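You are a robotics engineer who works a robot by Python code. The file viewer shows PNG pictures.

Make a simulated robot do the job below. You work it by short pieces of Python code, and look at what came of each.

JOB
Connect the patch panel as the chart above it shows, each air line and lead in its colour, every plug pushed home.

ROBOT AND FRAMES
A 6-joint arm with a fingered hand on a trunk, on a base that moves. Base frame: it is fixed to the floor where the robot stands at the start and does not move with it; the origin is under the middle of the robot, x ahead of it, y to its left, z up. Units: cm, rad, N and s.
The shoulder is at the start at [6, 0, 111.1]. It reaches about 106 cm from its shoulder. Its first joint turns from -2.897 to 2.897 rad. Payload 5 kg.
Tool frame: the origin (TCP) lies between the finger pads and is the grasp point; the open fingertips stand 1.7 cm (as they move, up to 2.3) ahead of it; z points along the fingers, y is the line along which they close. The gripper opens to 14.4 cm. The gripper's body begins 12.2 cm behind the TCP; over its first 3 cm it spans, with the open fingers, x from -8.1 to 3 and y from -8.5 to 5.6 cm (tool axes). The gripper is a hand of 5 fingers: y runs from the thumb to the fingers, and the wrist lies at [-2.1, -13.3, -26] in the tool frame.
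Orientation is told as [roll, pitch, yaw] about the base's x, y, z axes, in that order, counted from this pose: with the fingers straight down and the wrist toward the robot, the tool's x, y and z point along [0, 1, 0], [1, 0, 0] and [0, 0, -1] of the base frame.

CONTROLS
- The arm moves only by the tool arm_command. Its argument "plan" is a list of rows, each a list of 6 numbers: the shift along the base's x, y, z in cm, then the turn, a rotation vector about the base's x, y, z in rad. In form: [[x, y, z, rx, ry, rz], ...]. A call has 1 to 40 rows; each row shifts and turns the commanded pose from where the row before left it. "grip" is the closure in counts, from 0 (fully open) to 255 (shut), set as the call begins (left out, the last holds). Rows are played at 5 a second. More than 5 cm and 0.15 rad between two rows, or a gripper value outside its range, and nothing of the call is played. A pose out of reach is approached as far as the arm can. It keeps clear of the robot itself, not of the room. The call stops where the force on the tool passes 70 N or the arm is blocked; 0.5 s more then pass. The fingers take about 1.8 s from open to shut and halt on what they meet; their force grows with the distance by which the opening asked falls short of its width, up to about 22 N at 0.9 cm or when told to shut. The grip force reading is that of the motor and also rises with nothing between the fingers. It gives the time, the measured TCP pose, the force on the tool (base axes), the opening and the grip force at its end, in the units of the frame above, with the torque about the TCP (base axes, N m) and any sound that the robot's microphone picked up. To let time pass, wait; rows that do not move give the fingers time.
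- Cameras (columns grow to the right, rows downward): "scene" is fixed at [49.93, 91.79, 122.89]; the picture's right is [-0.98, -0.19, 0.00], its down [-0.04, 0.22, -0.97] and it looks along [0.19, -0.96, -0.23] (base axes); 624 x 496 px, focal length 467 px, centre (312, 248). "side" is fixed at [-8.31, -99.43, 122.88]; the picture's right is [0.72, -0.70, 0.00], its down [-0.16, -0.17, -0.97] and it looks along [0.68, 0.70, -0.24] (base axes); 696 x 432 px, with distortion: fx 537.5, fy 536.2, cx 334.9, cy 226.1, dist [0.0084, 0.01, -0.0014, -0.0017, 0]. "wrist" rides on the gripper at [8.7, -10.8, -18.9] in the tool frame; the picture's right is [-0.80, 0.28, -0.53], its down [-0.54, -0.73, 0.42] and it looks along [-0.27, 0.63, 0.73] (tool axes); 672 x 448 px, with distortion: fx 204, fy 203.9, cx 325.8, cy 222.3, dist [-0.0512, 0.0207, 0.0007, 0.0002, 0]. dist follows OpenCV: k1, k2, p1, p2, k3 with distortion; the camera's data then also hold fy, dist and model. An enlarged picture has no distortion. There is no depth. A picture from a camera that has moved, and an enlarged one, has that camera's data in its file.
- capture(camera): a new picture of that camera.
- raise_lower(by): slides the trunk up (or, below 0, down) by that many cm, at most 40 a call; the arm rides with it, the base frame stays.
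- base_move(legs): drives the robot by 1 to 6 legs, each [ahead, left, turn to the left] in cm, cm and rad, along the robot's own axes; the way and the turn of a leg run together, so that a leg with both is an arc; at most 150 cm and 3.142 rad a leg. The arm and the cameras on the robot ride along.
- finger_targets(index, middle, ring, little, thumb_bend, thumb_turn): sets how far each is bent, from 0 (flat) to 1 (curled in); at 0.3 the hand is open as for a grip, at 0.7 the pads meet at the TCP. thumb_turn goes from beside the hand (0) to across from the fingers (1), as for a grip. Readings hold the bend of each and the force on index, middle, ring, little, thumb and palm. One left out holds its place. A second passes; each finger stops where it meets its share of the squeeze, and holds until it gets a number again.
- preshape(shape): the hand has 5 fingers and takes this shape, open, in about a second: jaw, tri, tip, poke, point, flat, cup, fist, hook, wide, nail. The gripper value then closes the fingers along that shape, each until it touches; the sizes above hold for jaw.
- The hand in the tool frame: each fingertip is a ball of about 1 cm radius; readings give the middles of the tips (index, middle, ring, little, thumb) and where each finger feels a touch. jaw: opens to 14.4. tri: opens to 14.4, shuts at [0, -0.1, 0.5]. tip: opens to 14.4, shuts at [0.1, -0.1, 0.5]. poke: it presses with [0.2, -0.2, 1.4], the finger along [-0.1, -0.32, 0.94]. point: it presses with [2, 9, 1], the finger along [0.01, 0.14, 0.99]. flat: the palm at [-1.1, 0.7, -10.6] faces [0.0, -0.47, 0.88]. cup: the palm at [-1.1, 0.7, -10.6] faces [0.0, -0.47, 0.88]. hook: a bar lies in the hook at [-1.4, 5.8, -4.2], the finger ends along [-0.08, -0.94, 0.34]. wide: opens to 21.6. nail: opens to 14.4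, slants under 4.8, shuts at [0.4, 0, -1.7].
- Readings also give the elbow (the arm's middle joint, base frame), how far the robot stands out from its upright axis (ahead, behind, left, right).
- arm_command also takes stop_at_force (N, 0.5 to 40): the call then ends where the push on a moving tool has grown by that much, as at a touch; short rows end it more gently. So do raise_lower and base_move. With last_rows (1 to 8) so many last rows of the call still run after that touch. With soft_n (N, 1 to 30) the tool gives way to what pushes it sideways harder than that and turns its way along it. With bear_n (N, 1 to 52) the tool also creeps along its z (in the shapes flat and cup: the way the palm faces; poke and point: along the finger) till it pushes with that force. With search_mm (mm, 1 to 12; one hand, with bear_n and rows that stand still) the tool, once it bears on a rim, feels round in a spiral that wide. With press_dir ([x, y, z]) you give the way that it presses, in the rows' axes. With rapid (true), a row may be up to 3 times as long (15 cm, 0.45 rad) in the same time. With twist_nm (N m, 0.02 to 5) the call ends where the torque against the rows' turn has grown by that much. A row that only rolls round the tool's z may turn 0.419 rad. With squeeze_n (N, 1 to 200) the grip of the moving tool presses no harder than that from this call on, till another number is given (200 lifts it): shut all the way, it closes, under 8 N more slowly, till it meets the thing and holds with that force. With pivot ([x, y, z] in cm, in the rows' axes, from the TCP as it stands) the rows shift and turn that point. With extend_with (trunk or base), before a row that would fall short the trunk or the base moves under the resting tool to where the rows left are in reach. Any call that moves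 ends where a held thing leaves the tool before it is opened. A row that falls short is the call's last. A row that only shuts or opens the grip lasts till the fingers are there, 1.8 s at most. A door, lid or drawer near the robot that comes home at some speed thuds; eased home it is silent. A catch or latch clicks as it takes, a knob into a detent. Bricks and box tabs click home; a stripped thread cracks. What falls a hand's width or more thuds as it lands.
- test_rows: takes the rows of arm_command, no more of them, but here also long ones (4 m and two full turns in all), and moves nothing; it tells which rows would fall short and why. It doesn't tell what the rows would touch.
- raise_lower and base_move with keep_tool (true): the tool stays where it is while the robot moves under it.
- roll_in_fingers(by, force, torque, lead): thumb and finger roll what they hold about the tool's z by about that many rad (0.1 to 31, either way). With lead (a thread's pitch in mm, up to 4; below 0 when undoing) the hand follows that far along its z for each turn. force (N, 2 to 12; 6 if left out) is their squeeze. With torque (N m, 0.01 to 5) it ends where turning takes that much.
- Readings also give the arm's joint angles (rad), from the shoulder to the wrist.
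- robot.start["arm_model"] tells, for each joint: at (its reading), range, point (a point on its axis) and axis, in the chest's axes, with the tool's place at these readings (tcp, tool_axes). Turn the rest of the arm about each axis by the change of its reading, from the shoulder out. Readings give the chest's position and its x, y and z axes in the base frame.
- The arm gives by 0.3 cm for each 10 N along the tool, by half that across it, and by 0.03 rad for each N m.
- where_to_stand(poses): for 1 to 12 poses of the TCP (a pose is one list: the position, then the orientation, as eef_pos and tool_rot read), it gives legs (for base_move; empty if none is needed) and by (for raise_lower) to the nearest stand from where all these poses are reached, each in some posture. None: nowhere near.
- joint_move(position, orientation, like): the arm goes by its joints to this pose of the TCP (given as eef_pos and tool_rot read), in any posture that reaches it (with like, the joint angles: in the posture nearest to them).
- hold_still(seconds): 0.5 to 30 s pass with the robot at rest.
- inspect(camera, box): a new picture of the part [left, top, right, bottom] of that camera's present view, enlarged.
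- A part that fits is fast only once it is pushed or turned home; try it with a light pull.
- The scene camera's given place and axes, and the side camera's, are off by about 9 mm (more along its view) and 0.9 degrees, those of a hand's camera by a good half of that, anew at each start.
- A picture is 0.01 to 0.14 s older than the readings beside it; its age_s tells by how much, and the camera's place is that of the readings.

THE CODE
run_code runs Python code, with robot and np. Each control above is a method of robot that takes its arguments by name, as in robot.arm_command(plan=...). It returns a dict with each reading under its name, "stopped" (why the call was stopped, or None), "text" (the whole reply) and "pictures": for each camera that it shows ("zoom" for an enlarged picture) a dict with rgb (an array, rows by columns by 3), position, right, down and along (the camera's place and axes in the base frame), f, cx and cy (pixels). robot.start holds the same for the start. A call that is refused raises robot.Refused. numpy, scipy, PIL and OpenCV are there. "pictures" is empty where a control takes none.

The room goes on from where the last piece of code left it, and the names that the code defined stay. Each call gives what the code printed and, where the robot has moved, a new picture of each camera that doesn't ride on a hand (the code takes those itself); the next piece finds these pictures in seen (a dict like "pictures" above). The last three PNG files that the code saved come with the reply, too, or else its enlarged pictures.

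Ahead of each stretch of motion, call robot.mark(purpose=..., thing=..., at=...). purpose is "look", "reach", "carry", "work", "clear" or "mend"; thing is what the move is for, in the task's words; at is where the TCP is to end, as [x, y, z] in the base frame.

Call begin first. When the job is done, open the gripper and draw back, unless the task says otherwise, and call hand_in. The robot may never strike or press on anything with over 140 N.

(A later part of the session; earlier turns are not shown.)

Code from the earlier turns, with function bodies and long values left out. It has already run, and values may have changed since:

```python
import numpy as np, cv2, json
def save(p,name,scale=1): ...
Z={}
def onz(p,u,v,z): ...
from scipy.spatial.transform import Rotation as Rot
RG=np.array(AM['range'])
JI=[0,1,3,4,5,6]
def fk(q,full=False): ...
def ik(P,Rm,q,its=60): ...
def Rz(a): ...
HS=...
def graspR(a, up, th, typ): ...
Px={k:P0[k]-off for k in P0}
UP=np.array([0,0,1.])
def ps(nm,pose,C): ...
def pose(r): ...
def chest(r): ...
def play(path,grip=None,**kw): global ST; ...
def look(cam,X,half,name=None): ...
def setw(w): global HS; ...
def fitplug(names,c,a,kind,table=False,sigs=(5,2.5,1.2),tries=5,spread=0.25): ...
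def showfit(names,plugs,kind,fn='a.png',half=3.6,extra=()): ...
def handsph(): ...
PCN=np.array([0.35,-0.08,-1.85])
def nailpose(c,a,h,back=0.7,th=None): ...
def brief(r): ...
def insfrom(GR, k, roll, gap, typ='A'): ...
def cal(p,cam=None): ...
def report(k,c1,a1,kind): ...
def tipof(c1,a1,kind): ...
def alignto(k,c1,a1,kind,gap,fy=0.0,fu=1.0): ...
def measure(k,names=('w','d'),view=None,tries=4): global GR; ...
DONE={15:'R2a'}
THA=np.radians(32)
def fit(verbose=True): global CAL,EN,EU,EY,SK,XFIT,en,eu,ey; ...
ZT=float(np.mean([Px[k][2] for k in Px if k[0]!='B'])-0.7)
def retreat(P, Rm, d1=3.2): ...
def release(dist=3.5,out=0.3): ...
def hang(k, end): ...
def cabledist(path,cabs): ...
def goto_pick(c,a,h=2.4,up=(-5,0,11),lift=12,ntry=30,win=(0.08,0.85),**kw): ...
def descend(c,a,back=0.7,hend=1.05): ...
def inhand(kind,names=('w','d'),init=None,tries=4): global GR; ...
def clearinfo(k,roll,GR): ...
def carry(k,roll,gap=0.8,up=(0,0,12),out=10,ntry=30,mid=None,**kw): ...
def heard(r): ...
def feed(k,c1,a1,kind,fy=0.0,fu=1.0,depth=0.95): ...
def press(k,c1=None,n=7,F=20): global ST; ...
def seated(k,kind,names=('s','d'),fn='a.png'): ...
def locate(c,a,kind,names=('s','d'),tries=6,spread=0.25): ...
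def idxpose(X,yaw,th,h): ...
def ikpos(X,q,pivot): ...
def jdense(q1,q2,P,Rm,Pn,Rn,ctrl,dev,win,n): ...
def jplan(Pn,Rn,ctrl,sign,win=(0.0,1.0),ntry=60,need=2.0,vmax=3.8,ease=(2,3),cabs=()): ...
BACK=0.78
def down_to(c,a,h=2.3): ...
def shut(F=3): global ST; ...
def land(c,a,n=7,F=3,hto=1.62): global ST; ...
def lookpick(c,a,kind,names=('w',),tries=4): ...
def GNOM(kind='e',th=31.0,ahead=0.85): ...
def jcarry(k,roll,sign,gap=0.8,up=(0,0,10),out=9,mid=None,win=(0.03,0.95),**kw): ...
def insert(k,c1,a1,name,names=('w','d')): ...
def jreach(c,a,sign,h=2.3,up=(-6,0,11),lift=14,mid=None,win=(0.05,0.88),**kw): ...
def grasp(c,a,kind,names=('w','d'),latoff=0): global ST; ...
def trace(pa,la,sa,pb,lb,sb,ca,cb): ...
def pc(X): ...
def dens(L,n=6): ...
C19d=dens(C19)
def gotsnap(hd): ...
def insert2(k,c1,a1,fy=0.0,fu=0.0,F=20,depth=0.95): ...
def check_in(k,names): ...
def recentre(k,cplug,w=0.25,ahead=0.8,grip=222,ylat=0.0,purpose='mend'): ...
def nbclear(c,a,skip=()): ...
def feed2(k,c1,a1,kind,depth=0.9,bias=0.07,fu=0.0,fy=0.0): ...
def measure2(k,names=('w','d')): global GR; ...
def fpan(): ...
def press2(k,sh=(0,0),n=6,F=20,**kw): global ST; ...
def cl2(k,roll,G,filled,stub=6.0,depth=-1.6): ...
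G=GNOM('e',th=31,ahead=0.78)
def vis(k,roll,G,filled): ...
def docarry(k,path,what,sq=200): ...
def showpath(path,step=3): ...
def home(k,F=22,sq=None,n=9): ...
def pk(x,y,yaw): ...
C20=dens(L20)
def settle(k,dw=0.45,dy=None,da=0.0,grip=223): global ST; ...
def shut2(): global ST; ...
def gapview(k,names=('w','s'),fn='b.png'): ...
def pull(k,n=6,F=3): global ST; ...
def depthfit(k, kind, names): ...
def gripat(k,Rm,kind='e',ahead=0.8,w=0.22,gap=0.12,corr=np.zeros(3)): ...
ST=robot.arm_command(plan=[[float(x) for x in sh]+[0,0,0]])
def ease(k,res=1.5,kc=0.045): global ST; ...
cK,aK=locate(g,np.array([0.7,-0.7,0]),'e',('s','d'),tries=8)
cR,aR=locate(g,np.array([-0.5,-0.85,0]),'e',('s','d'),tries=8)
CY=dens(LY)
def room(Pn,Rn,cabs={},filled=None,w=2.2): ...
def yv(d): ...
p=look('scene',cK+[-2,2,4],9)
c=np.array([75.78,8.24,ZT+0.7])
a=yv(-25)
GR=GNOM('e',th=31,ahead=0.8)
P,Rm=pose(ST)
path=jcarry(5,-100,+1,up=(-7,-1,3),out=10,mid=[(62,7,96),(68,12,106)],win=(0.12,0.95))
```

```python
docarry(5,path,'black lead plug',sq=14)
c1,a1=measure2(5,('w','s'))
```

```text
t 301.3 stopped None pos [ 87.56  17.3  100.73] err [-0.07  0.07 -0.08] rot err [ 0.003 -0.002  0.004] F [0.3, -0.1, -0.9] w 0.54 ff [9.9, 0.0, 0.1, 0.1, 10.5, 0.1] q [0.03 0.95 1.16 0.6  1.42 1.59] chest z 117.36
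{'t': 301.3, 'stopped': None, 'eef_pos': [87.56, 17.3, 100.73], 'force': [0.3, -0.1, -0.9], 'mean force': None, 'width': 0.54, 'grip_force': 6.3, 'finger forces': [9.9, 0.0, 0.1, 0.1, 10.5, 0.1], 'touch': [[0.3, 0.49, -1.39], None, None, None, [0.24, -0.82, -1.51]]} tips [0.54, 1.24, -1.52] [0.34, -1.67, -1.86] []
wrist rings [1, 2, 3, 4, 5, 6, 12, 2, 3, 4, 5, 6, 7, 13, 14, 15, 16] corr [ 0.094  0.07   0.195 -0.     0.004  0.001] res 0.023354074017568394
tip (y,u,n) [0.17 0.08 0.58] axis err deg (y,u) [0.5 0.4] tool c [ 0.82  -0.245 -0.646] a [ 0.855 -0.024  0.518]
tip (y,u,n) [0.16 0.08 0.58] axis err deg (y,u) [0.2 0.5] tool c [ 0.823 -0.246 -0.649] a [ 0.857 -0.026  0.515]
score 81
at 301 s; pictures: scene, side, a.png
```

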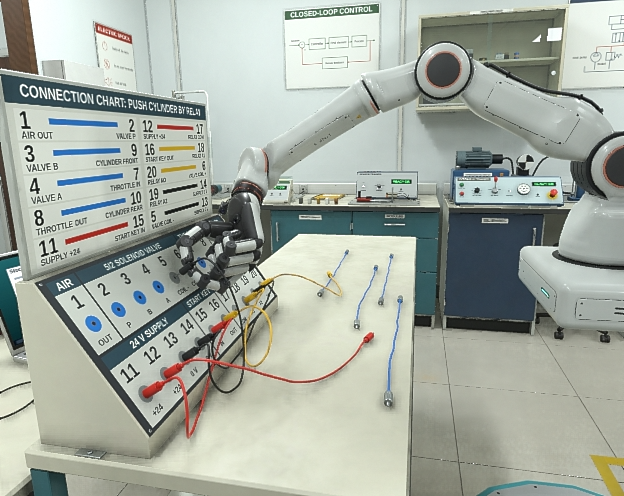

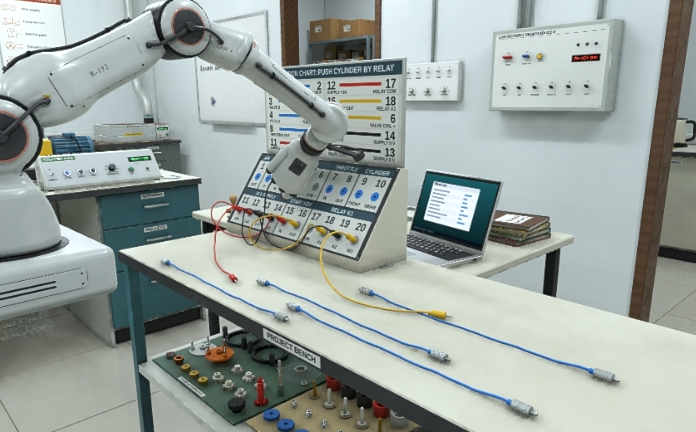

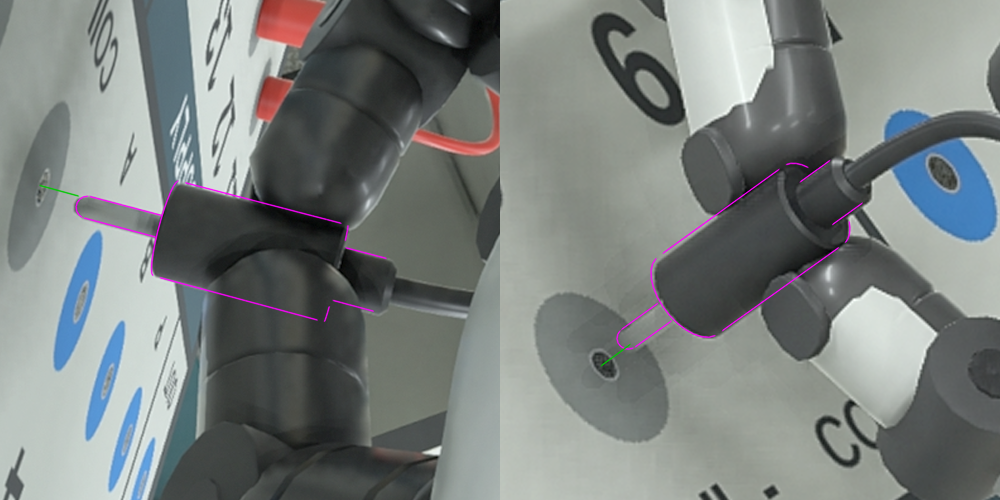

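```python
def tug(k,Fp=2.5,kc=0.045):
    global ST
    f=fpan();P0b,_=pose(ST);d=EN*(f[2]+Fp)*kc
    ST=robot.arm_command(plan=[[float(x) for x in d*g]+[0,0,0] for g in (0.5,0.35,0.15)])
    print('tug: F',fpan(),'moved %.2f'%((pose(ST)[0]-P0b)@EN),heard(ST))
def home(k,F=22,sq=None,n=9):
    f=fpan();sh=np.clip(np.array([f[0],f[1]])*0.05,-0.25,0.25);kw={} if sq is None else dict(grip=255,squeeze_n=sq)
    hd=press2(k,tuple(sh),n=n,F=F,**kw)
    if not gotsnap(hd) and ST['fingertips'][0][0]<0.85:
        f=fpan();sh=np.clip(np.array([f[0],f[1]])*0.04,-0.2,0.2);hd=press2(k,tuple(sh),n=6,F=F+2)
    if gotsnap(hd): tug(k);return True
    print('NO SNAP');return False
d=feed2(5,c1,a1,'e');print(fpan())
ok=False
if d>0.3:
    shut2();ok=home(5)
gapview(5);print(depthfit(5,'e',['s']))
```

```text
t 303.6 stopped None pos [88.64 17.1  99.96] err [-0.1  -0.09  0.12] rot err [-0.002  0.003 -0.005] F [-4.4, -0.5, 1.8] w 0.58 ff [11.7, 0.1, 0.1, 0.1, 11.4, 0.0] q [0.03 1.   1.09 0.59 1.43 1.61] chest z 117.36
depth by arm 0.75 F 4.6 [-0.04, -0.01, -0.05] [0.54, 1.24, -1.52] [0.34, -1.67, -1.86] []
[-0.6 -1.   4.6]
{'t': 304.2, 'stopped': None, 'eef_pos': [88.68, 17.07, 99.95], 'force': [-3.6, 0.0, 2.2], 'mean force': [-3.91, -0.22, 2.59], 'width': 0.48, 'grip_force': 21.4, 'finger forces': [19.1, 0.0, 0.1, 0.0, 18.8, 0.1], 'touch': [[0.18, 0.48, -1.04], None, None, None, [0.22, -0.79, -0.97]]} tips [0.54, 1.24, -1.52] [0.31, -1.41, -1.79] []
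press: F(y,u,n) [-0.2 -0.1 17.2] moved [ 0.06 -0.03 -1.03] ff 23.1 21.4 w 0.56 [0.54, 1.24, -1.52] [0.09, -1.5, -1.92] stopped None ['heard: snap']
tug: F [-0.1  1.7 -1.2] moved 0.15 []
(0.07, 11.8)
at 307 s; pictures: scene, side, b.png
```

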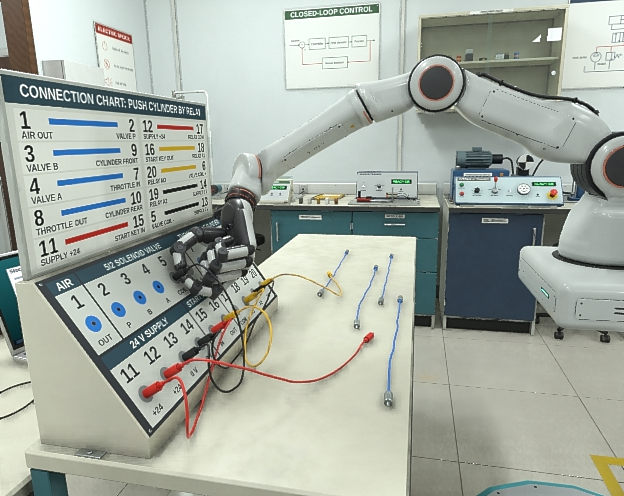

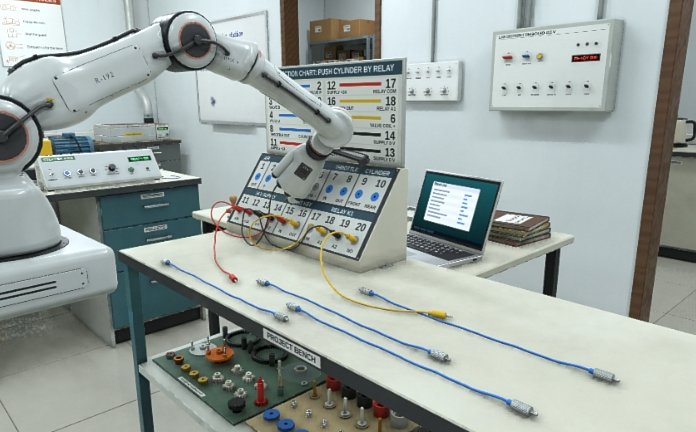

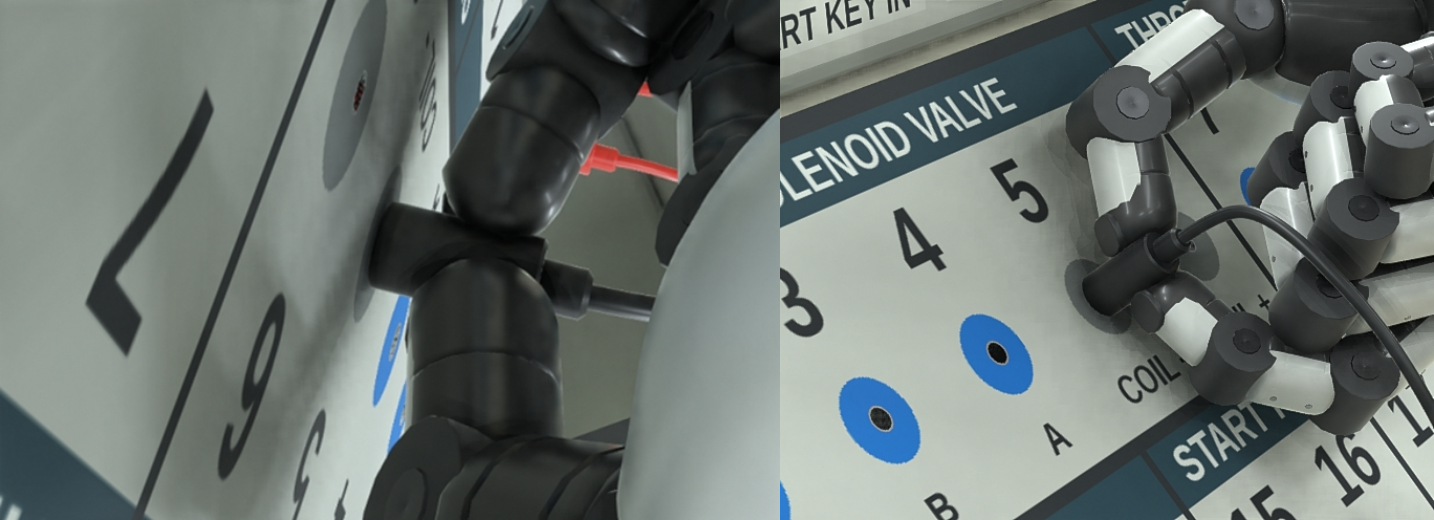

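```python
release();DONE[5]='K2a';gapview(5);print(depthfit(5,'e',['s']))
sd=robot.capture(camera='side')['pictures']['side'];g=onz(cal(sd,'side'),232.5,277,ZT+0.7);print(g)
c,a=locate(g,aR,'e',('s','d'),tries=8,spread=0.35)
Px['B3a']=np.array([59.17,-5.95,ZT+0.7]);nbclear(c,a,('R1b',))
ps('R1b',nailpose(c,a,1.3,BACK),chest(ST)[0])
for r in (-75,-85,75): cl2(17,r,G,list(DONE))
```

```text
t 310.3 stopped None pos [ 85.79  14.72 101.15] err [-0.27  0.1   0.07] rot err [0. 0. 0.] F [-0.5, -0.1, -0.9] w 2.43 ff [0.0, 0.0, 0.0, 0.0, 0.1, 0.1] q [0.07 0.89 1.25 0.6  1.43 1.54] chest z 117.49
(0.07, 13.4)
[56.414  1.861 82.695]
plug [55.995  0.945 82.695] [-0.319 -0.948  0.   ] yaw -108.6 score 116
B3a 2.63 6
R1b                [-0.25  1.09  1.32 -0.64  1.89 -2.97]   [-0.25  1.09  1.32 -2.56 -1.89  1.38]
17 -75 cam 1.3/5.4 table 3.2 {19: (2.1, 0.5, 22)} [0.1  1.02 1.15 0.16 1.43 1.48]
17 -85 cam 1.3/5.4 table 2.6 {19: (2.0, -0.8, 22)} [0.15 1.02 1.22 0.34 1.4  1.42]
17 75 cam 1.3/5.4 table 2.3 {15: (2.0, -0.1, 9)} [-0.54  1.33  1.16 -2.31  2.    1.45]
at 310 s; pictures: scene, side, b.png, a.png
```

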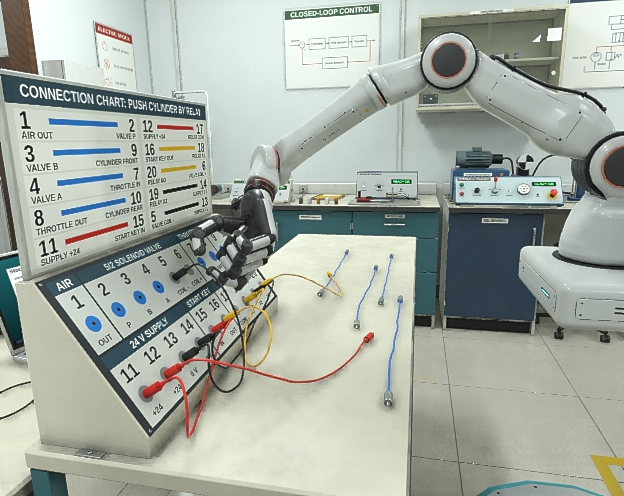

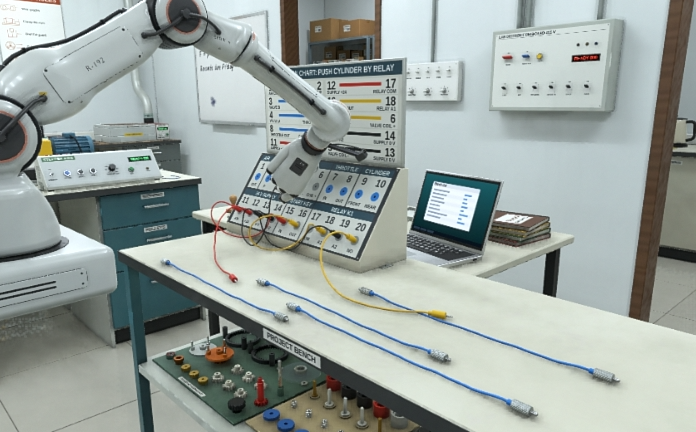

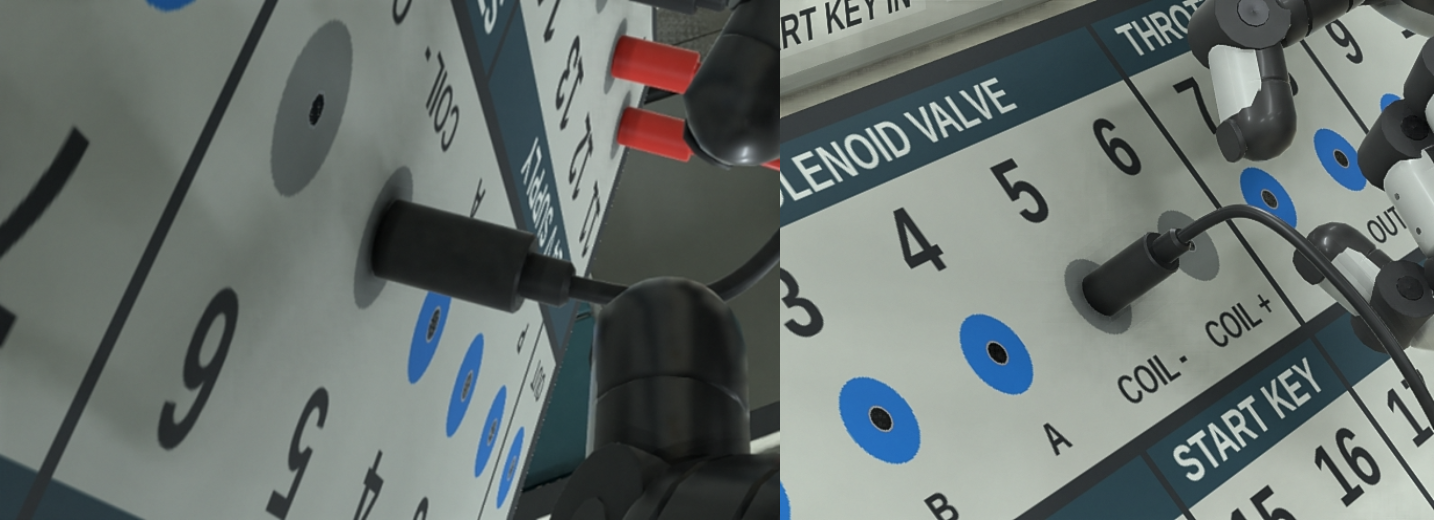

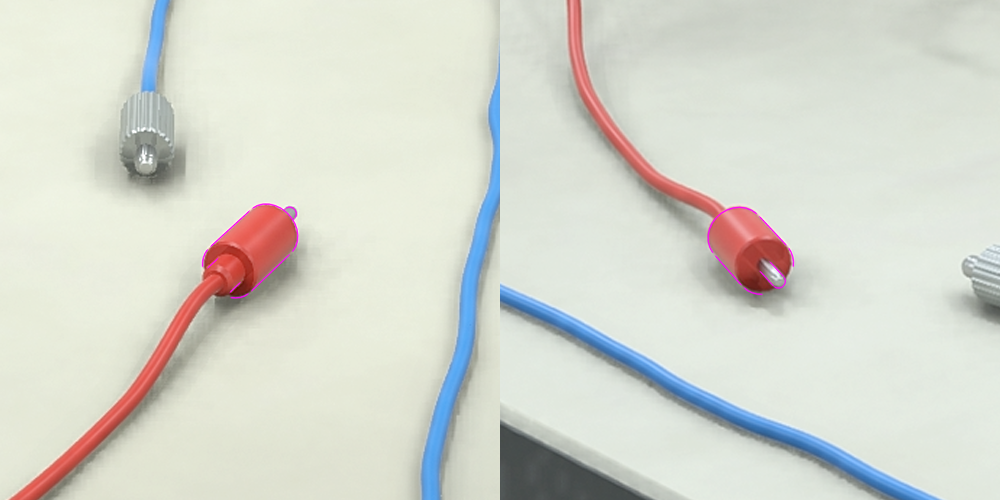

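```python
path=jreach(c,a,-1,up=(-14,-4,6),lift=20,ntry=90)
showpath(path,2)
```

```text
Traceback (most recent call last):
  File "code155", line 1, in <module>
    path=jreach(c,a,-1,up=(-14,-4,6),lift=20,ntry=90)
  File "code71", line 10, in jreach
    return jplan(Pn,Rn,ctrl,sign,win=win,**kw)
  File "code63", line 42, in jplan
    print('jplan cost %.1f'%best[0],'dev',best[1].round(2),'rows',len(path),'clear',cl.min(0).round(1),'from',q1[JI].round(2),'to',q2[JI].round(2),'|',robot.test_rows(plan=torows(P,Rm,path))['text'].split('\n')[0])
                                                                                                                                                       ~~~~~~~~~~~~~~~^^^^^^^^^^^^^^^^^^^^^^^^
Refused: the rows must be a list of 1 to 40 entries
at 310 s; pictures: none, as the robot has not moved
```

```python
def ikfree(Pw,Rw,C,q0,h=0):
    global RG
    keep=RG.copy();RG[6]=[-6,6]
    try: q,e=ik(Rz(-h)@(Pw-C),Rz(-h)@Rw,q0,60)
    finally: RG[:]=keep
    return q,e
q0=[-0.25,1.09,0,1.32,-0.64,1.89,3.2];C0=chest(ST)[0]
pz=nailpose(c,a,1.3,BACK)
for C in (C0,C0-[0,0,10],C0-[0,0,20],C0+[6,0,0],C0+[6,0,-10],C0+[0,12,0],C0+[0,25,0],C0+[6,25,0],C0+[-6,0,0],C0+[0,40,0]):
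    q,e=ikfree(*pz,C,q0);print(C.round(0),q[JI].round(2),round(e,3))
def leanpose(c,a,h,back,lean,th=None):
    up=Rot.from_rotvec(np.array(a)*np.radians(lean)).as_matrix()@UP
    Rm=graspR(np.array(a),up,THA if th is None else np.radians(th),'A');X=np.array(c)-np.array(a)*back;X[2]=ZT+h
    return X-Rm@PCN,Rm
for dy,lean,th in ((0,0,32),(10,0,32),(20,0,32),(0,5,32),(0,-5,32),(0,0,27),(0,0,36)):
    q,e=ikfree(*leanpose(c,yv(-108.6+dy),1.3,BACK,lean,th),C0,q0);print(dy,lean,th,q[JI].round(2),round(e,3))
```

```text
[  6.  -4. 117.] [-1.82  2.06  0.81 -1.52  2.31  2.18] 0.297
[  6.  -4. 107.] [-1.82  2.02  0.86 -1.62  2.5   2.08] 0.0
[ 6. -4. 97.] [-1.82  1.86  0.86 -1.77  2.75  1.92] 0.0
[ 12.  -4. 117.] [-1.85  2.06  1.04 -1.42  2.14  2.28] 0.074
[ 12.  -4. 107.] [-1.85  1.89  1.11 -1.51  2.33  2.19] 0.0
[  6.   8. 117.] [-1.63  2.06  0.89 -1.62  2.24  2.1 ] 0.227
[  6.  21. 117.] [-1.42  2.06  0.86 -1.76  2.21  1.98] 0.259
[ 12.  21. 117.] [-1.41  2.06  1.09 -1.71  2.05  2.08] 0.031
[ -0.  -4. 117.] [-1.8   2.06  0.58 -1.63  2.5   2.06] 0.551
[  6.  36. 117.] [-1.2   2.06  0.71 -1.93  2.24  1.79] 0.444
0 0 32 [-1.82  2.06  0.81 -1.52  2.31  2.18] 0.297
10 0 32 [-1.88  2.06  0.86 -1.58  2.26  2.13] 0.248
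20 0 32 [-1.94  2.06  0.94  2.59 -1.34  6.  ] 0.36
0 5 32 [-1.84  2.06  0.88 -1.48  2.19  2.29] 0.201
0 -5 32 [-1.81  2.06  0.75 -1.56  2.44  2.07] 0.391
0 0 27 [-1.8   2.06  0.86 -1.45  2.24  2.14] 0.217
0 0 36 [-1.84  2.06  0.78 -1.58  2.37  2.2 ] 0.361
at 310 s; pictures: none, as the robot has not moved
```

```python
q0=np.array(robot.start['arm_model']['at'],float)
print(chest(ST)[0]+fk(np.array(ST['joint angles']))[0],ST['eef_pos'])
qs_=[-0.25,1.09,0,1.32,-0.64,1.89,3.2];Cnow=chest(ST)[0]
for Cc in (Cnow,Cnow-[0,0,10],Cnow-[0,0,20],Cnow+[6,0,0],Cnow+[6,0,-10],Cnow+[0,12,0],Cnow+[0,25,0],Cnow+[6,25,0],Cnow+[-6,0,0],Cnow+[0,-10,0],Cnow+[0,-20,0]):
    qq,e=ikfree(*pz,Cc,qs_);print(Cc.round(0),qq[JI].round(2),round(e,3))
for dy,lean,th in ((0,0,32),(10,0,32),(20,0,32),(0,5,32),(0,-5,32),(0,0,27),(0,0,36)):
    qq,e=ikfree(*leanpose(c,yv(-108.6+dy),1.3,BACK,lean,th),Cnow,qs_);print(dy,lean,th,qq[JI].round(2),round(e,3))
```

```text
[ 85.937  14.916 101.325] [85.79, 14.72, 101.15]
[  6.  -4. 117.] [-0.25  1.09  1.32 -0.64  1.89  3.31] 0.0
[  6.  -4. 107.] [-0.25  0.9   1.39 -0.73  2.07  3.21] 0.0
[ 6. -4. 97.] [-0.25  0.74  1.39 -0.89  2.32  3.05] 0.0
[ 12.  -4. 117.] [-0.27  0.97  1.57 -0.53  1.71  3.41] 0.0
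[ 12.  -4. 107.] [-0.27  0.77  1.64 -0.62  1.9   3.33] 0.0
[  6.   8. 117.] [-0.06  1.05  1.4  -0.74  1.82  3.23] 0.0
[  6.  21. 117.] [ 0.15  1.06  1.37 -0.88  1.79  3.11] 0.0
[ 12.  21. 117.] [ 0.17  0.95  1.62 -0.82  1.62  3.22] 0.0
[ -0.  -4. 117.] [-0.22  1.25  0.99 -0.79  2.14  3.16] 0.0
[  6. -14. 117.] [-0.39  1.17  1.16 -0.59  2.01  3.35] 0.0
[  6. -24. 117.] [-0.52  1.31  0.87 -0.61  2.21  3.36] 0.0
0 0 32 [-0.25  1.09  1.32 -0.64  1.89  3.31] 0.0
10 0 32 [-0.3   1.06  1.38 -0.7   1.84  3.26] 0.0
20 0 32 [-0.35  1.03  1.45 -0.76  1.77  3.22] 0.0
0 5 32 [-0.26  1.04  1.4  -0.6   1.76  3.42] 0.0
0 -5 32 [-0.23  1.15  1.24 -0.69  2.03  3.19] 0.0
0 0 27 [-0.22  1.04  1.37 -0.56  1.81  3.28] 0.0
0 0 36 [-0.26  1.13  1.27 -0.7   1.96  3.33] 0.0
at 310 s; pictures: none, as the robot has not moved
```

```python
POS2={'R1b':(nailpose(c,a,1.3,BACK),'b'),'i17':(insfrom(G,17,-75,-1.6),'i'),'B1a':(pk(51.1,24,90),'a'),'i1':(insfrom(G,1,-100,-1.6),'i'),'B1b':(pk(55,5,-108),'b'),'B3a':(pk(59.2,-6,95),'a'),'i3':(insfrom(G,3,-100,-1.6),'i'),'B3b':(pk(61,-10,-105),'b'),'B2a':(pk(54.5,-22,90),'a'),'B2b':(pk(58,-13,-105),'b'),'Y2b':(pk(70,-50,-90),'b'),'B4a':(pk(70.8,-26.4,90),'a'),'B4b':(pk(69,-42,-95),'b'),'i10':(insfrom(G,10,-100,-1.6),'i')}
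QS={'b':[0,0.8,0,1.4,-0.9,2.1,3.0],'a':[0,0.2,0,2.4,-0.7,-0.9,1.2],'i':[0,0.7,0,1.2,0.5,1.5,1.6]}
def scan(Cc,names=None):
    out=[]
    for nm,(pz_,t) in POS2.items():
        if names and nm not in names: continue
        qq,e=ikfree(*pz_,np.array(Cc,float),QS[t])
        out.append('%s:%s'%(nm,'X' if e>1e-3 else ('%.2f/%.2f'%(qq[6],qq[5]) if t=='b' else 'e%.2f'%qq[3])))
    print(Cc,' '.join(out))
for Cc in ((5.8,-4,96),(5.8,-4,92),(5.8,-4,88),(5.8,-4,84),(2,-4,96),(2,-4,92),(2,4,96),(9,-12,88)): scan(Cc)
```

```text
(5.8, -4, 96) R1b:3.02/2.37 i17:e1.02 B1a:X i1:e0.40 B1b:3.07/2.38 B3a:e2.24 i3:e0.76 B3b:2.76/2.43 B2a:e2.09 B2b:2.83/2.30 Y2b:X B4a:e1.56 B4b:1.99/2.56 i10:X
(5.8, -4, 92) R1b:2.91/2.52 i17:e0.95 B1a:e2.54 i1:X B1b:2.96/2.52 B3a:e2.21 i3:e0.63 B3b:2.64/2.58 B2a:e2.07 B2b:2.72/2.43 Y2b:X B4a:e1.54 B4b:1.77/2.75 i10:X
(5.8, -4, 88) R1b:2.75/2.70 i17:e0.85 B1a:e2.49 i1:X B1b:2.80/2.71 B3a:e2.17 i3:e0.40 B3b:2.44/2.78 B2a:e2.03 B2b:2.58/2.59 Y2b:X B4a:e1.50 B4b:X i10:X
(5.8, -4, 84) R1b:X i17:e0.72 B1a:e2.44 i1:X B1b:X B3a:e2.13 i3:X B3b:X B2a:e1.99 B2b:2.36/2.81 Y2b:X B4a:e1.46 B4b:X i10:X
(2, -4, 96) R1b:2.89/2.53 i17:e0.73 B1a:e2.47 i1:X B1b:2.93/2.53 B3a:e2.13 i3:X B3b:2.58/2.63 B2a:e2.01 B2b:2.71/2.44 Y2b:X B4a:e1.43 B4b:X i10:X
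(2, -4, 92) R1b:2.74/2.70 i17:e0.62 B1a:e2.44 i1:X B1b:2.79/2.71 B3a:e2.11 i3:X B3b:2.38/2.84 B2a:e1.99 B2b:2.58/2.59 Y2b:X B4a:e1.41 B4b:X i10:X
(2, 4, 96) R1b:2.84/2.45 i17:e0.59 B1a:e2.53 i1:X B1b:2.90/2.44 B3a:e2.00 i3:X B3b:2.54/2.55 B2a:e1.80 B2b:2.64/2.39 Y2b:X B4a:e1.17 B4b:X i10:X
(9, -12, 88) R1b:2.92/2.67 i17:e1.09 B1a:e2.45 i1:X B1b:2.96/2.69 B3a:e2.35 i3:e0.65 B3b:2.64/2.72 B2a:e2.27 B2b:2.75/2.56 Y2b:2.04/2.42 B4a:e1.79 B4b:2.13/2.55 i10:e0.63
at 310 s; pictures: none, as the robot has not moved
```

```python
DZ=25.5
Pn,Rn=nailpose(c,a,2.6,BACK);Pv=Pn+[0,0,DZ];P,Rm=pose(ST);setw(2.3);A_=P+Rm@PCN;B_=Pv+Rn@PCN
print(room(Pn,Rn))
path=jplan(Pv,Rn,[A_+[-9,-3,4],B_+[6,0,1]],+1,win=(0.05,1.0))
showpath(path,3)
X=Pn+HS[:,:3]@Rn.T;print(X[[8,23,24,25,26,27]].round(1))
ps_=robot.inspect(camera='scene',box=[160,240,400,440])['pictures']['zoom'];save(ps_,'b.png',1.5)
pd_=robot.inspect(camera='side',box=[195,165,365,295])['pictures']['zoom'];save(pd_,'c.png',1.5)
```

```text
panel 9.7(26)
jplan cost 24.1 dev [ 0.02 -0.4   0.4 ] rows 19 clear [13.3  4.7  2.5] from [0.07 0.89 1.25 0.6  1.43 1.54] to [-0.25  0.66  1.35 -1.07  2.57  2.87] | every row is in reach
[ 83.8  12.5 101.9] z [ 0.54  0.82 -0.18] a [ 0.81 -0.03 -0.59] [14.   6.   3.4]
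[ 77.7  10.  104.5] z [ 0.55  0.69 -0.47] a [ 0.64 -0.26 -0.73] [18.3 11.5  9.4]
[ 72.4   7.5 106.6] z [ 0.52  0.45 -0.73] a [ 0.44 -0.53 -0.72] [21.2 16.3 14.4]
[ 67.3   5.2 108.3] z [ 0.41  0.15 -0.9 ] a [ 0.24 -0.77 -0.6 ] [23.6 19.9 19.1]
[ 62.8   3.3 109.5] z [ 0.22 -0.14 -0.97] a [ 0.03 -0.92 -0.39] [25.7 18.9 21.3]
[ 58.7   2.  110.2] z [-0.02 -0.39 -0.92] a [-0.18 -0.97 -0.14] [27.1 16.7 23.1]
[ 56.2   1.7 110.1] z [-0.17 -0.5  -0.85] a [-0.29 -0.96  0.02] [27.2 15.8 23.9]
[[ 62.2   4.3  91.5]
 [ 63.6   9.7  95.7]
 [ 66.8   9.9  97.8]
 [ 70.   10.5 100.4]
 [ 73.5  11.6 103.8]
 [ 67.9   0.3 105.4]]
at 310 s; pictures: scene, side, b.png, c.png
```

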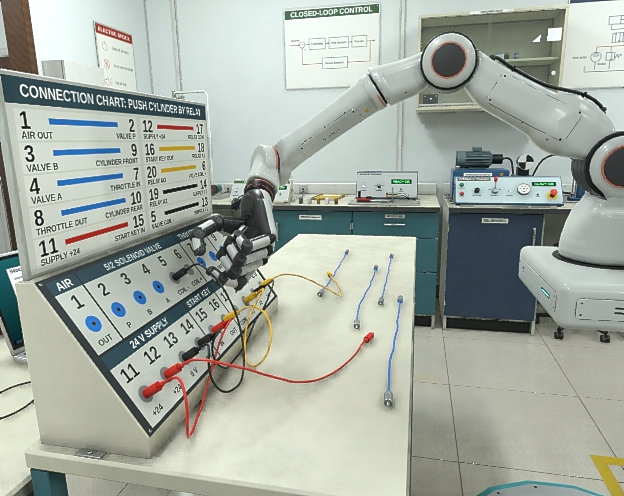

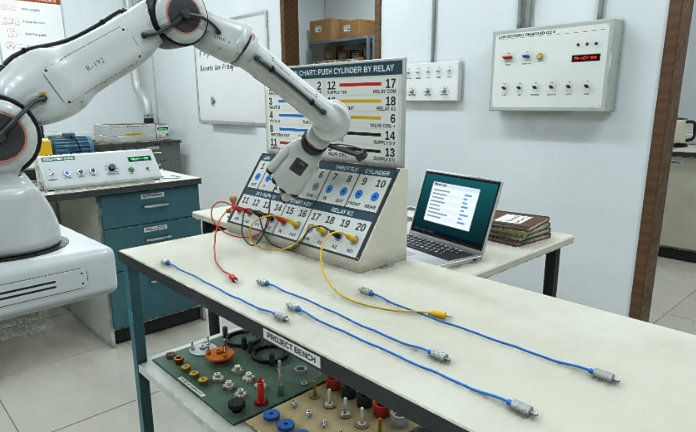

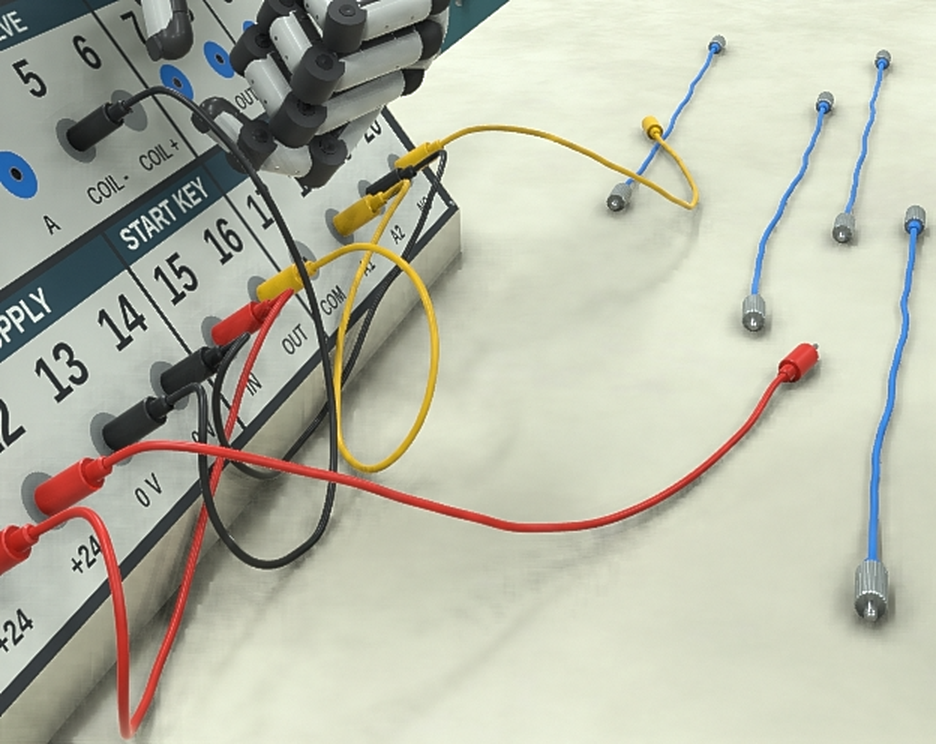

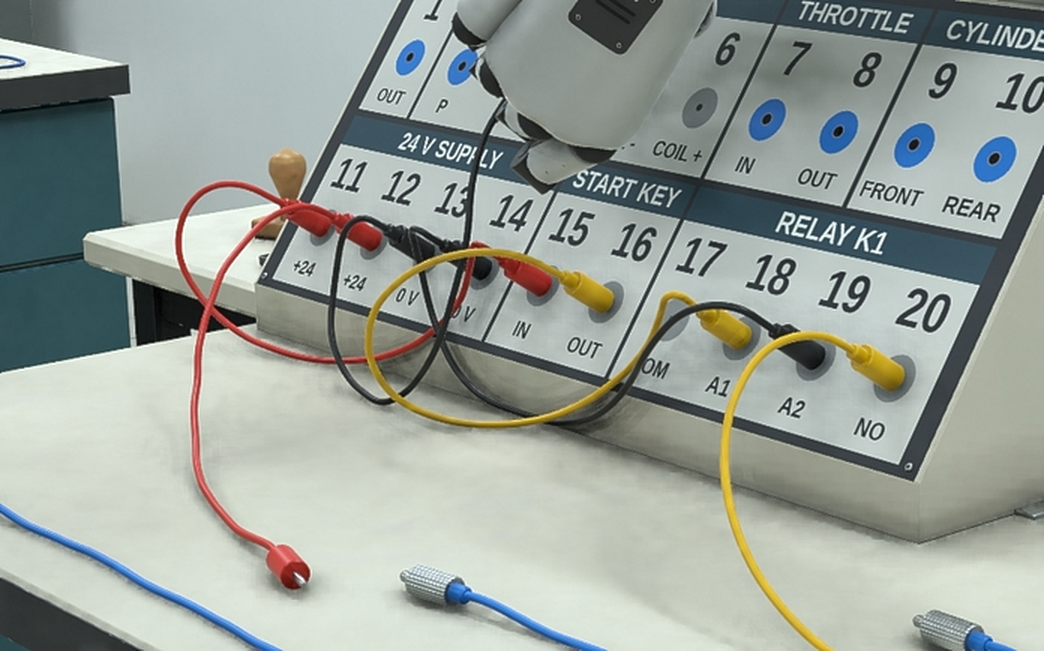

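```python
robot.mark(purpose='reach',thing='loose plug of the red lead',at=[float(x) for x in Pn])
play(path,grip=217)
dz=Pn[2]-pose(ST)[0][2]
ST=robot.raise_lower(by=float(dz));print(dz,ST['eef_pos'],ST['force'],ST['chest position'],ST['stopped'],ST['joint angles'])
c_w,a_w=lookpick(c,a,'e')
```

```text
t 314.4 stopped None pos [ 56.14   1.13 108.24] err [ 0.19  0.07 -0.1 ] rot err [ 0.001 -0.001  0.   ] F [-0.6, -0.9, 0.0] w 2.31 ff [0.0, 0.0, 0.0, 0.0, 0.1, 0.0] q [-0.25  0.66  1.34 -1.07  2.57  2.86] chest z 117.58
-25.39935531078858 [56.09, 1.16, 82.9] [-1.0, 0.3, -1.4] [5.64, -3.89, 92.22] None [-0.248, 0.663, 0.0, 1.337, -1.073, 2.574, 2.861]
plug [55.81   0.943 82.695] [-0.362 -0.932  0.   ] score 35 pinch rel (along,lat,h) [-0.98 -0.23  2.66] yaw off 2.6
at 318 s; pictures: scene, side, p.png
```

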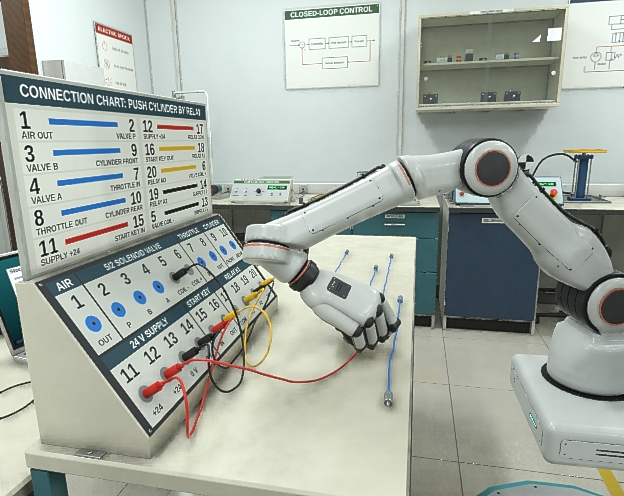

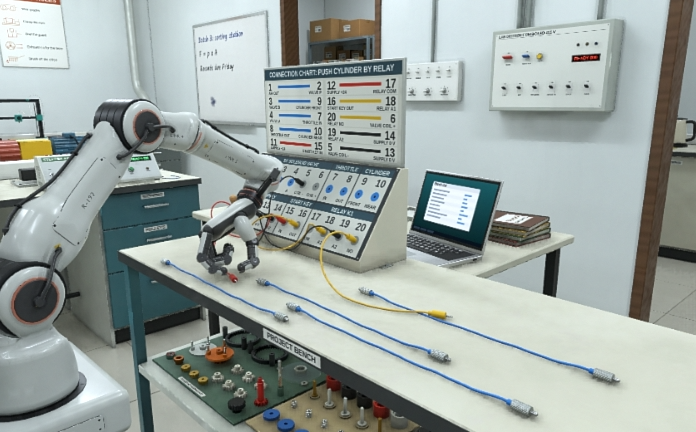

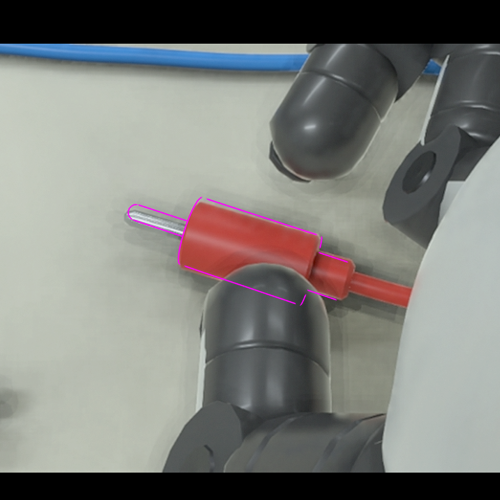

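```python
c=(c+c_w)/2;a=(2*a+a_w);a/=np.linalg.norm(a)
grasp(c,a,'e',('w','d'))
GR=GNOM('e',th=31,ahead=0.8)
LY2=CY
path=jcarry(17,-75,+1,up=(0,0,12),out=11)
showpath(path,2);print(cabledist(path,[CY]),cabledist(path,[C19d]),cabledist(path,[C20]))
```

```text
landed h 1.22 along -0.70 lat 0.17 F [0.4, 0.2, 0.0] [0.36, -0.15, 0.08] ff [0.1, 0.1, 0.0, 0.0, 0.5, 0.0] touch [None, None, None, None, [-0.46, -2.64, -0.77]]
more: h 1.32 [-0.6, -0.1, 2.9] [None, None, None, None, [-0.36, -2.14, -0.7]]
{'t': 323.0, 'stopped': None, 'eef_pos': [55.84, 1.11, 81.52], 'force': [0.7, -1.5, 2.4], 'mean force': [-0.15, -0.16, 3.58], 'width': 0.91, 'grip_force': 4.8, 'finger forces': [3.5, 0.1, 0.1, 0.0, 4.9, 0.0], 'touch': [[0.3, 0.65, -1.35], None, None, None, [0.11, -1.07, -1.28]]} tips [0.45, 1.4, -1.56] [0.42, -1.64, -1.81] []
jplan cost 22.9 dev [-0.   -0.2   0.02] rows 18 clear [0.4 3.1 2.4] from [-0.24  0.68  1.36 -1.01  2.51  2.92] to [ 0.11  0.69  1.04 -0.1   1.93  1.49] | every row is in reach
[56.2  1.7 84.7] z [-0.15 -0.49 -0.86] a [-0.31 -0.95 -0.01] [ 1.8 10.5  7.2]
[57.   1.9 88.1] z [-0.01 -0.36 -0.93] a [-0.18 -0.97 -0.18] [ 5.  16.  12.2]
[58.5  2.2 90.6] z [ 0.13 -0.2  -0.97] a [ 0.   -0.94 -0.34] [ 7.2 17.2 14.4]
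[60.4  2.5 92.6] z [ 0.25 -0.02 -0.97] a [ 0.2  -0.86 -0.47] [ 8.8 16.8 13.2]
[62.8  2.9 94.2] z [ 0.33  0.17 -0.93] a [ 0.38 -0.74 -0.56] [ 9.9 16.3 12. ]
[65.9  3.4 95.3] z [ 0.38  0.37 -0.85] a [ 0.55 -0.57 -0.61] [10.4 15.  10.8]
[69.7  3.9 95.6] z [ 0.38  0.57 -0.73] a [ 0.68 -0.37 -0.63] [10.2 12.8  9.3]
[74.5  4.4 94.6] z [ 0.35  0.74 -0.58] a [ 0.77 -0.15 -0.61] [8.7 8.9 6. ]
[79.   4.5 92.1] z [ 0.32  0.82 -0.48] a [ 0.82 -0.03 -0.58] [5.4 4.2 3.1]
[ 5.3  8.2 11.1 13.4 14.  13.4 12.7 12.  11.3 10.7 10.1  9.7  9.3  8.5  7.4  6.2  5.6  5.3] [10.4 12.7 12.8 12.9 12.3 11.8 11.3 10.9 10.5 10.2  9.8  9.4  8.3  6.6  4.2  1.5 -0.4 -0.7] [16.9 17.  16.9 16.7 16.6 16.6 16.7 16.9 17.1 17.3 17.1 15.4 13.2 11.   8.9  7.2  5.9  5.2]
at 323 s; pictures: scene, side, a.png
```

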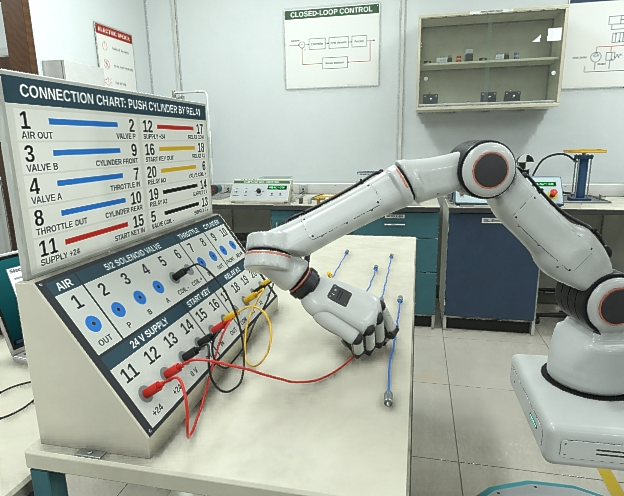

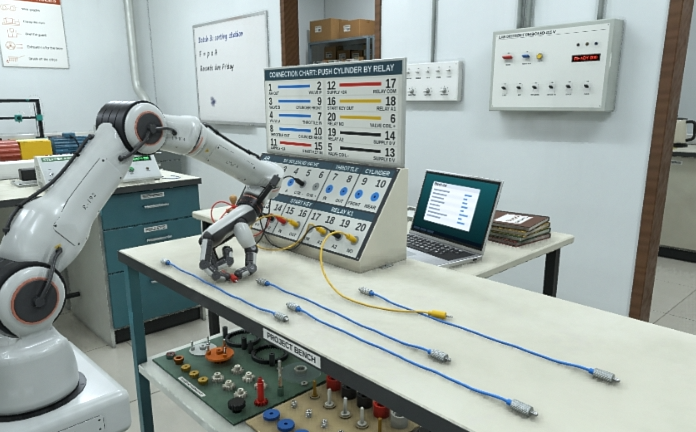

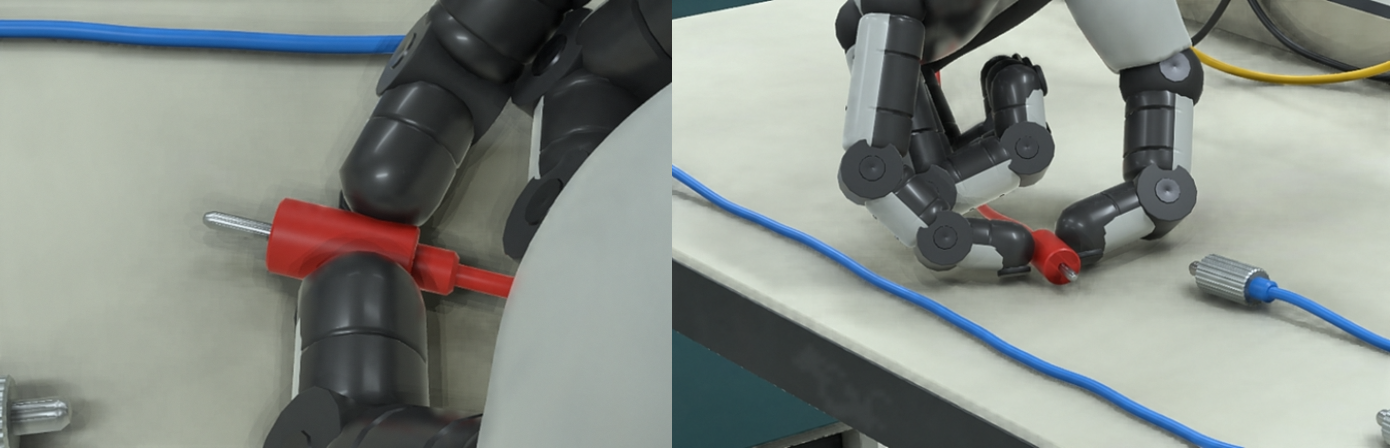

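```python
docarry(17,path,'red lead plug',sq=14)
c1,a1=measure2(17,('w','s'))
```

```text
t 327.9 stopped None pos [79.97  6.02 90.27] err [-0.11 -0.19 -0.28] rot err [-0.006  0.001  0.003] F [0.6, 0.6, -1.3] w 0.59 ff [5.9, 0.1, 0.1, 0.1, 5.6, 0.0] q [ 0.1   0.68  1.06 -0.1   1.92  1.49] chest z 92.22
{'t': 327.9, 'stopped': None, 'eef_pos': [79.97, 6.02, 90.27], 'force': [0.6, 0.6, -1.3], 'mean force': None, 'width': 0.59, 'grip_force': 6.5, 'finger forces': [5.9, 0.1, 0.1, 0.1, 5.6, 0.0], 'touch': [[0.28, 0.68, -1.25], None, None, None, [0.3, -0.69, -1.41]]} tips [0.52, 1.31, -1.59] [0.35, -1.52, -1.79] []
wrist rings [16, 17, 18, 19] corr [ 0.136  0.117  0.079  0.001 -0.001 -0.001] res 0.007673236507625414
tip (y,u,n) [ 0.08 -0.34  0.6 ] axis err deg (y,u) [ 2.6 -0.9] tool c [ 0.72  -0.118 -0.661] a [ 0.831 -0.018  0.557]
tip (y,u,n) [ 0.09 -0.35  0.6 ] axis err deg (y,u) [ 2.8 -1. ] tool c [ 0.718 -0.119 -0.664] a [ 0.828 -0.016  0.56 ]
score 82
at 328 s; pictures: scene, side, a.png
```

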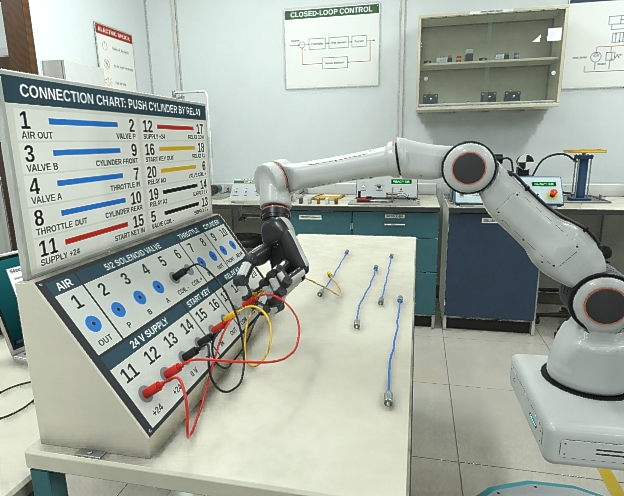

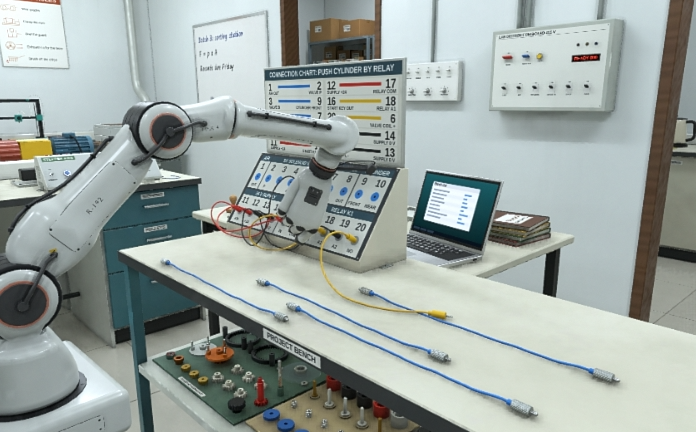

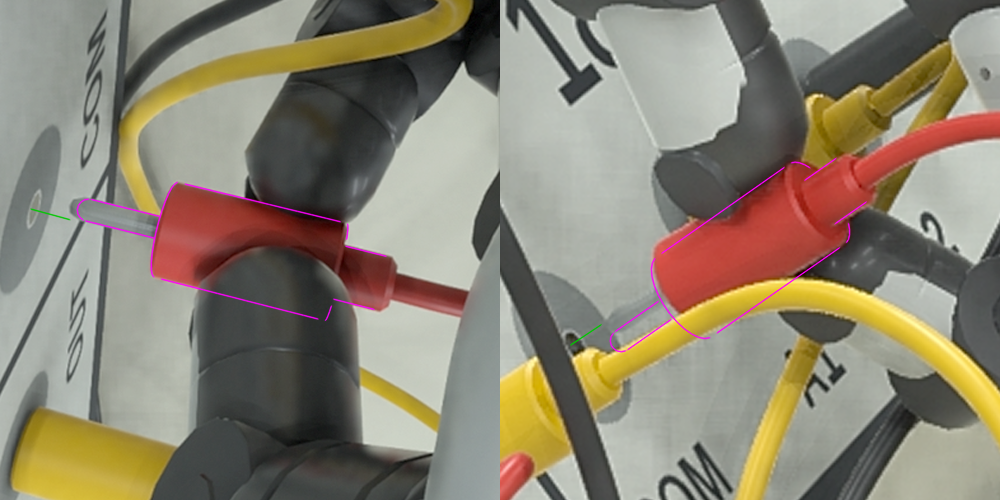

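```python
def maskout(name,test,grow=3):
    p=Z[name];rgb=p['rgb'];m=test(rgb.astype(int)).astype(np.uint8);m=cv2.dilate(m,np.ones((2*grow+1,2*grow+1),np.uint8))
    q=dict(p);q['rgb']=cv2.inpaint(rgb,m,3,cv2.INPAINT_TELEA)
    if 'calq' in p: q['calq']=dict(p['calq'],rgb=q['rgb'])
    Z[name+'m']=q;return name+'m'
yel=lambda r:(r[...,0]>110)&(r[...,1]>0.68*r[...,0])&(r[...,2]<0.55*r[...,1])
sm=maskout('s',yel)
c1b,a1b,s=fitplug(['w',sm],c1-EY*0.19+EU*0.17-EN*0.03,-EN,'e',tries=5,spread=0.06,sigs=(2,1.2));report(17,c1b,a1b,'e');print(s)
showfit(['w','s'],[(c1b,a1b)],'e',extra=[[SK[17],SK[17]+EN*0.6]],half=3.6)
```

```text
tip (y,u,n) [-0.17 -0.1   0.6 ] axis err deg (y,u) [-0.7  2.5] tool c [ 0.776 -0.178 -0.759] a [ 0.867 -0.061  0.494]
77.9464014382703
at 328 s; pictures: a.png
```

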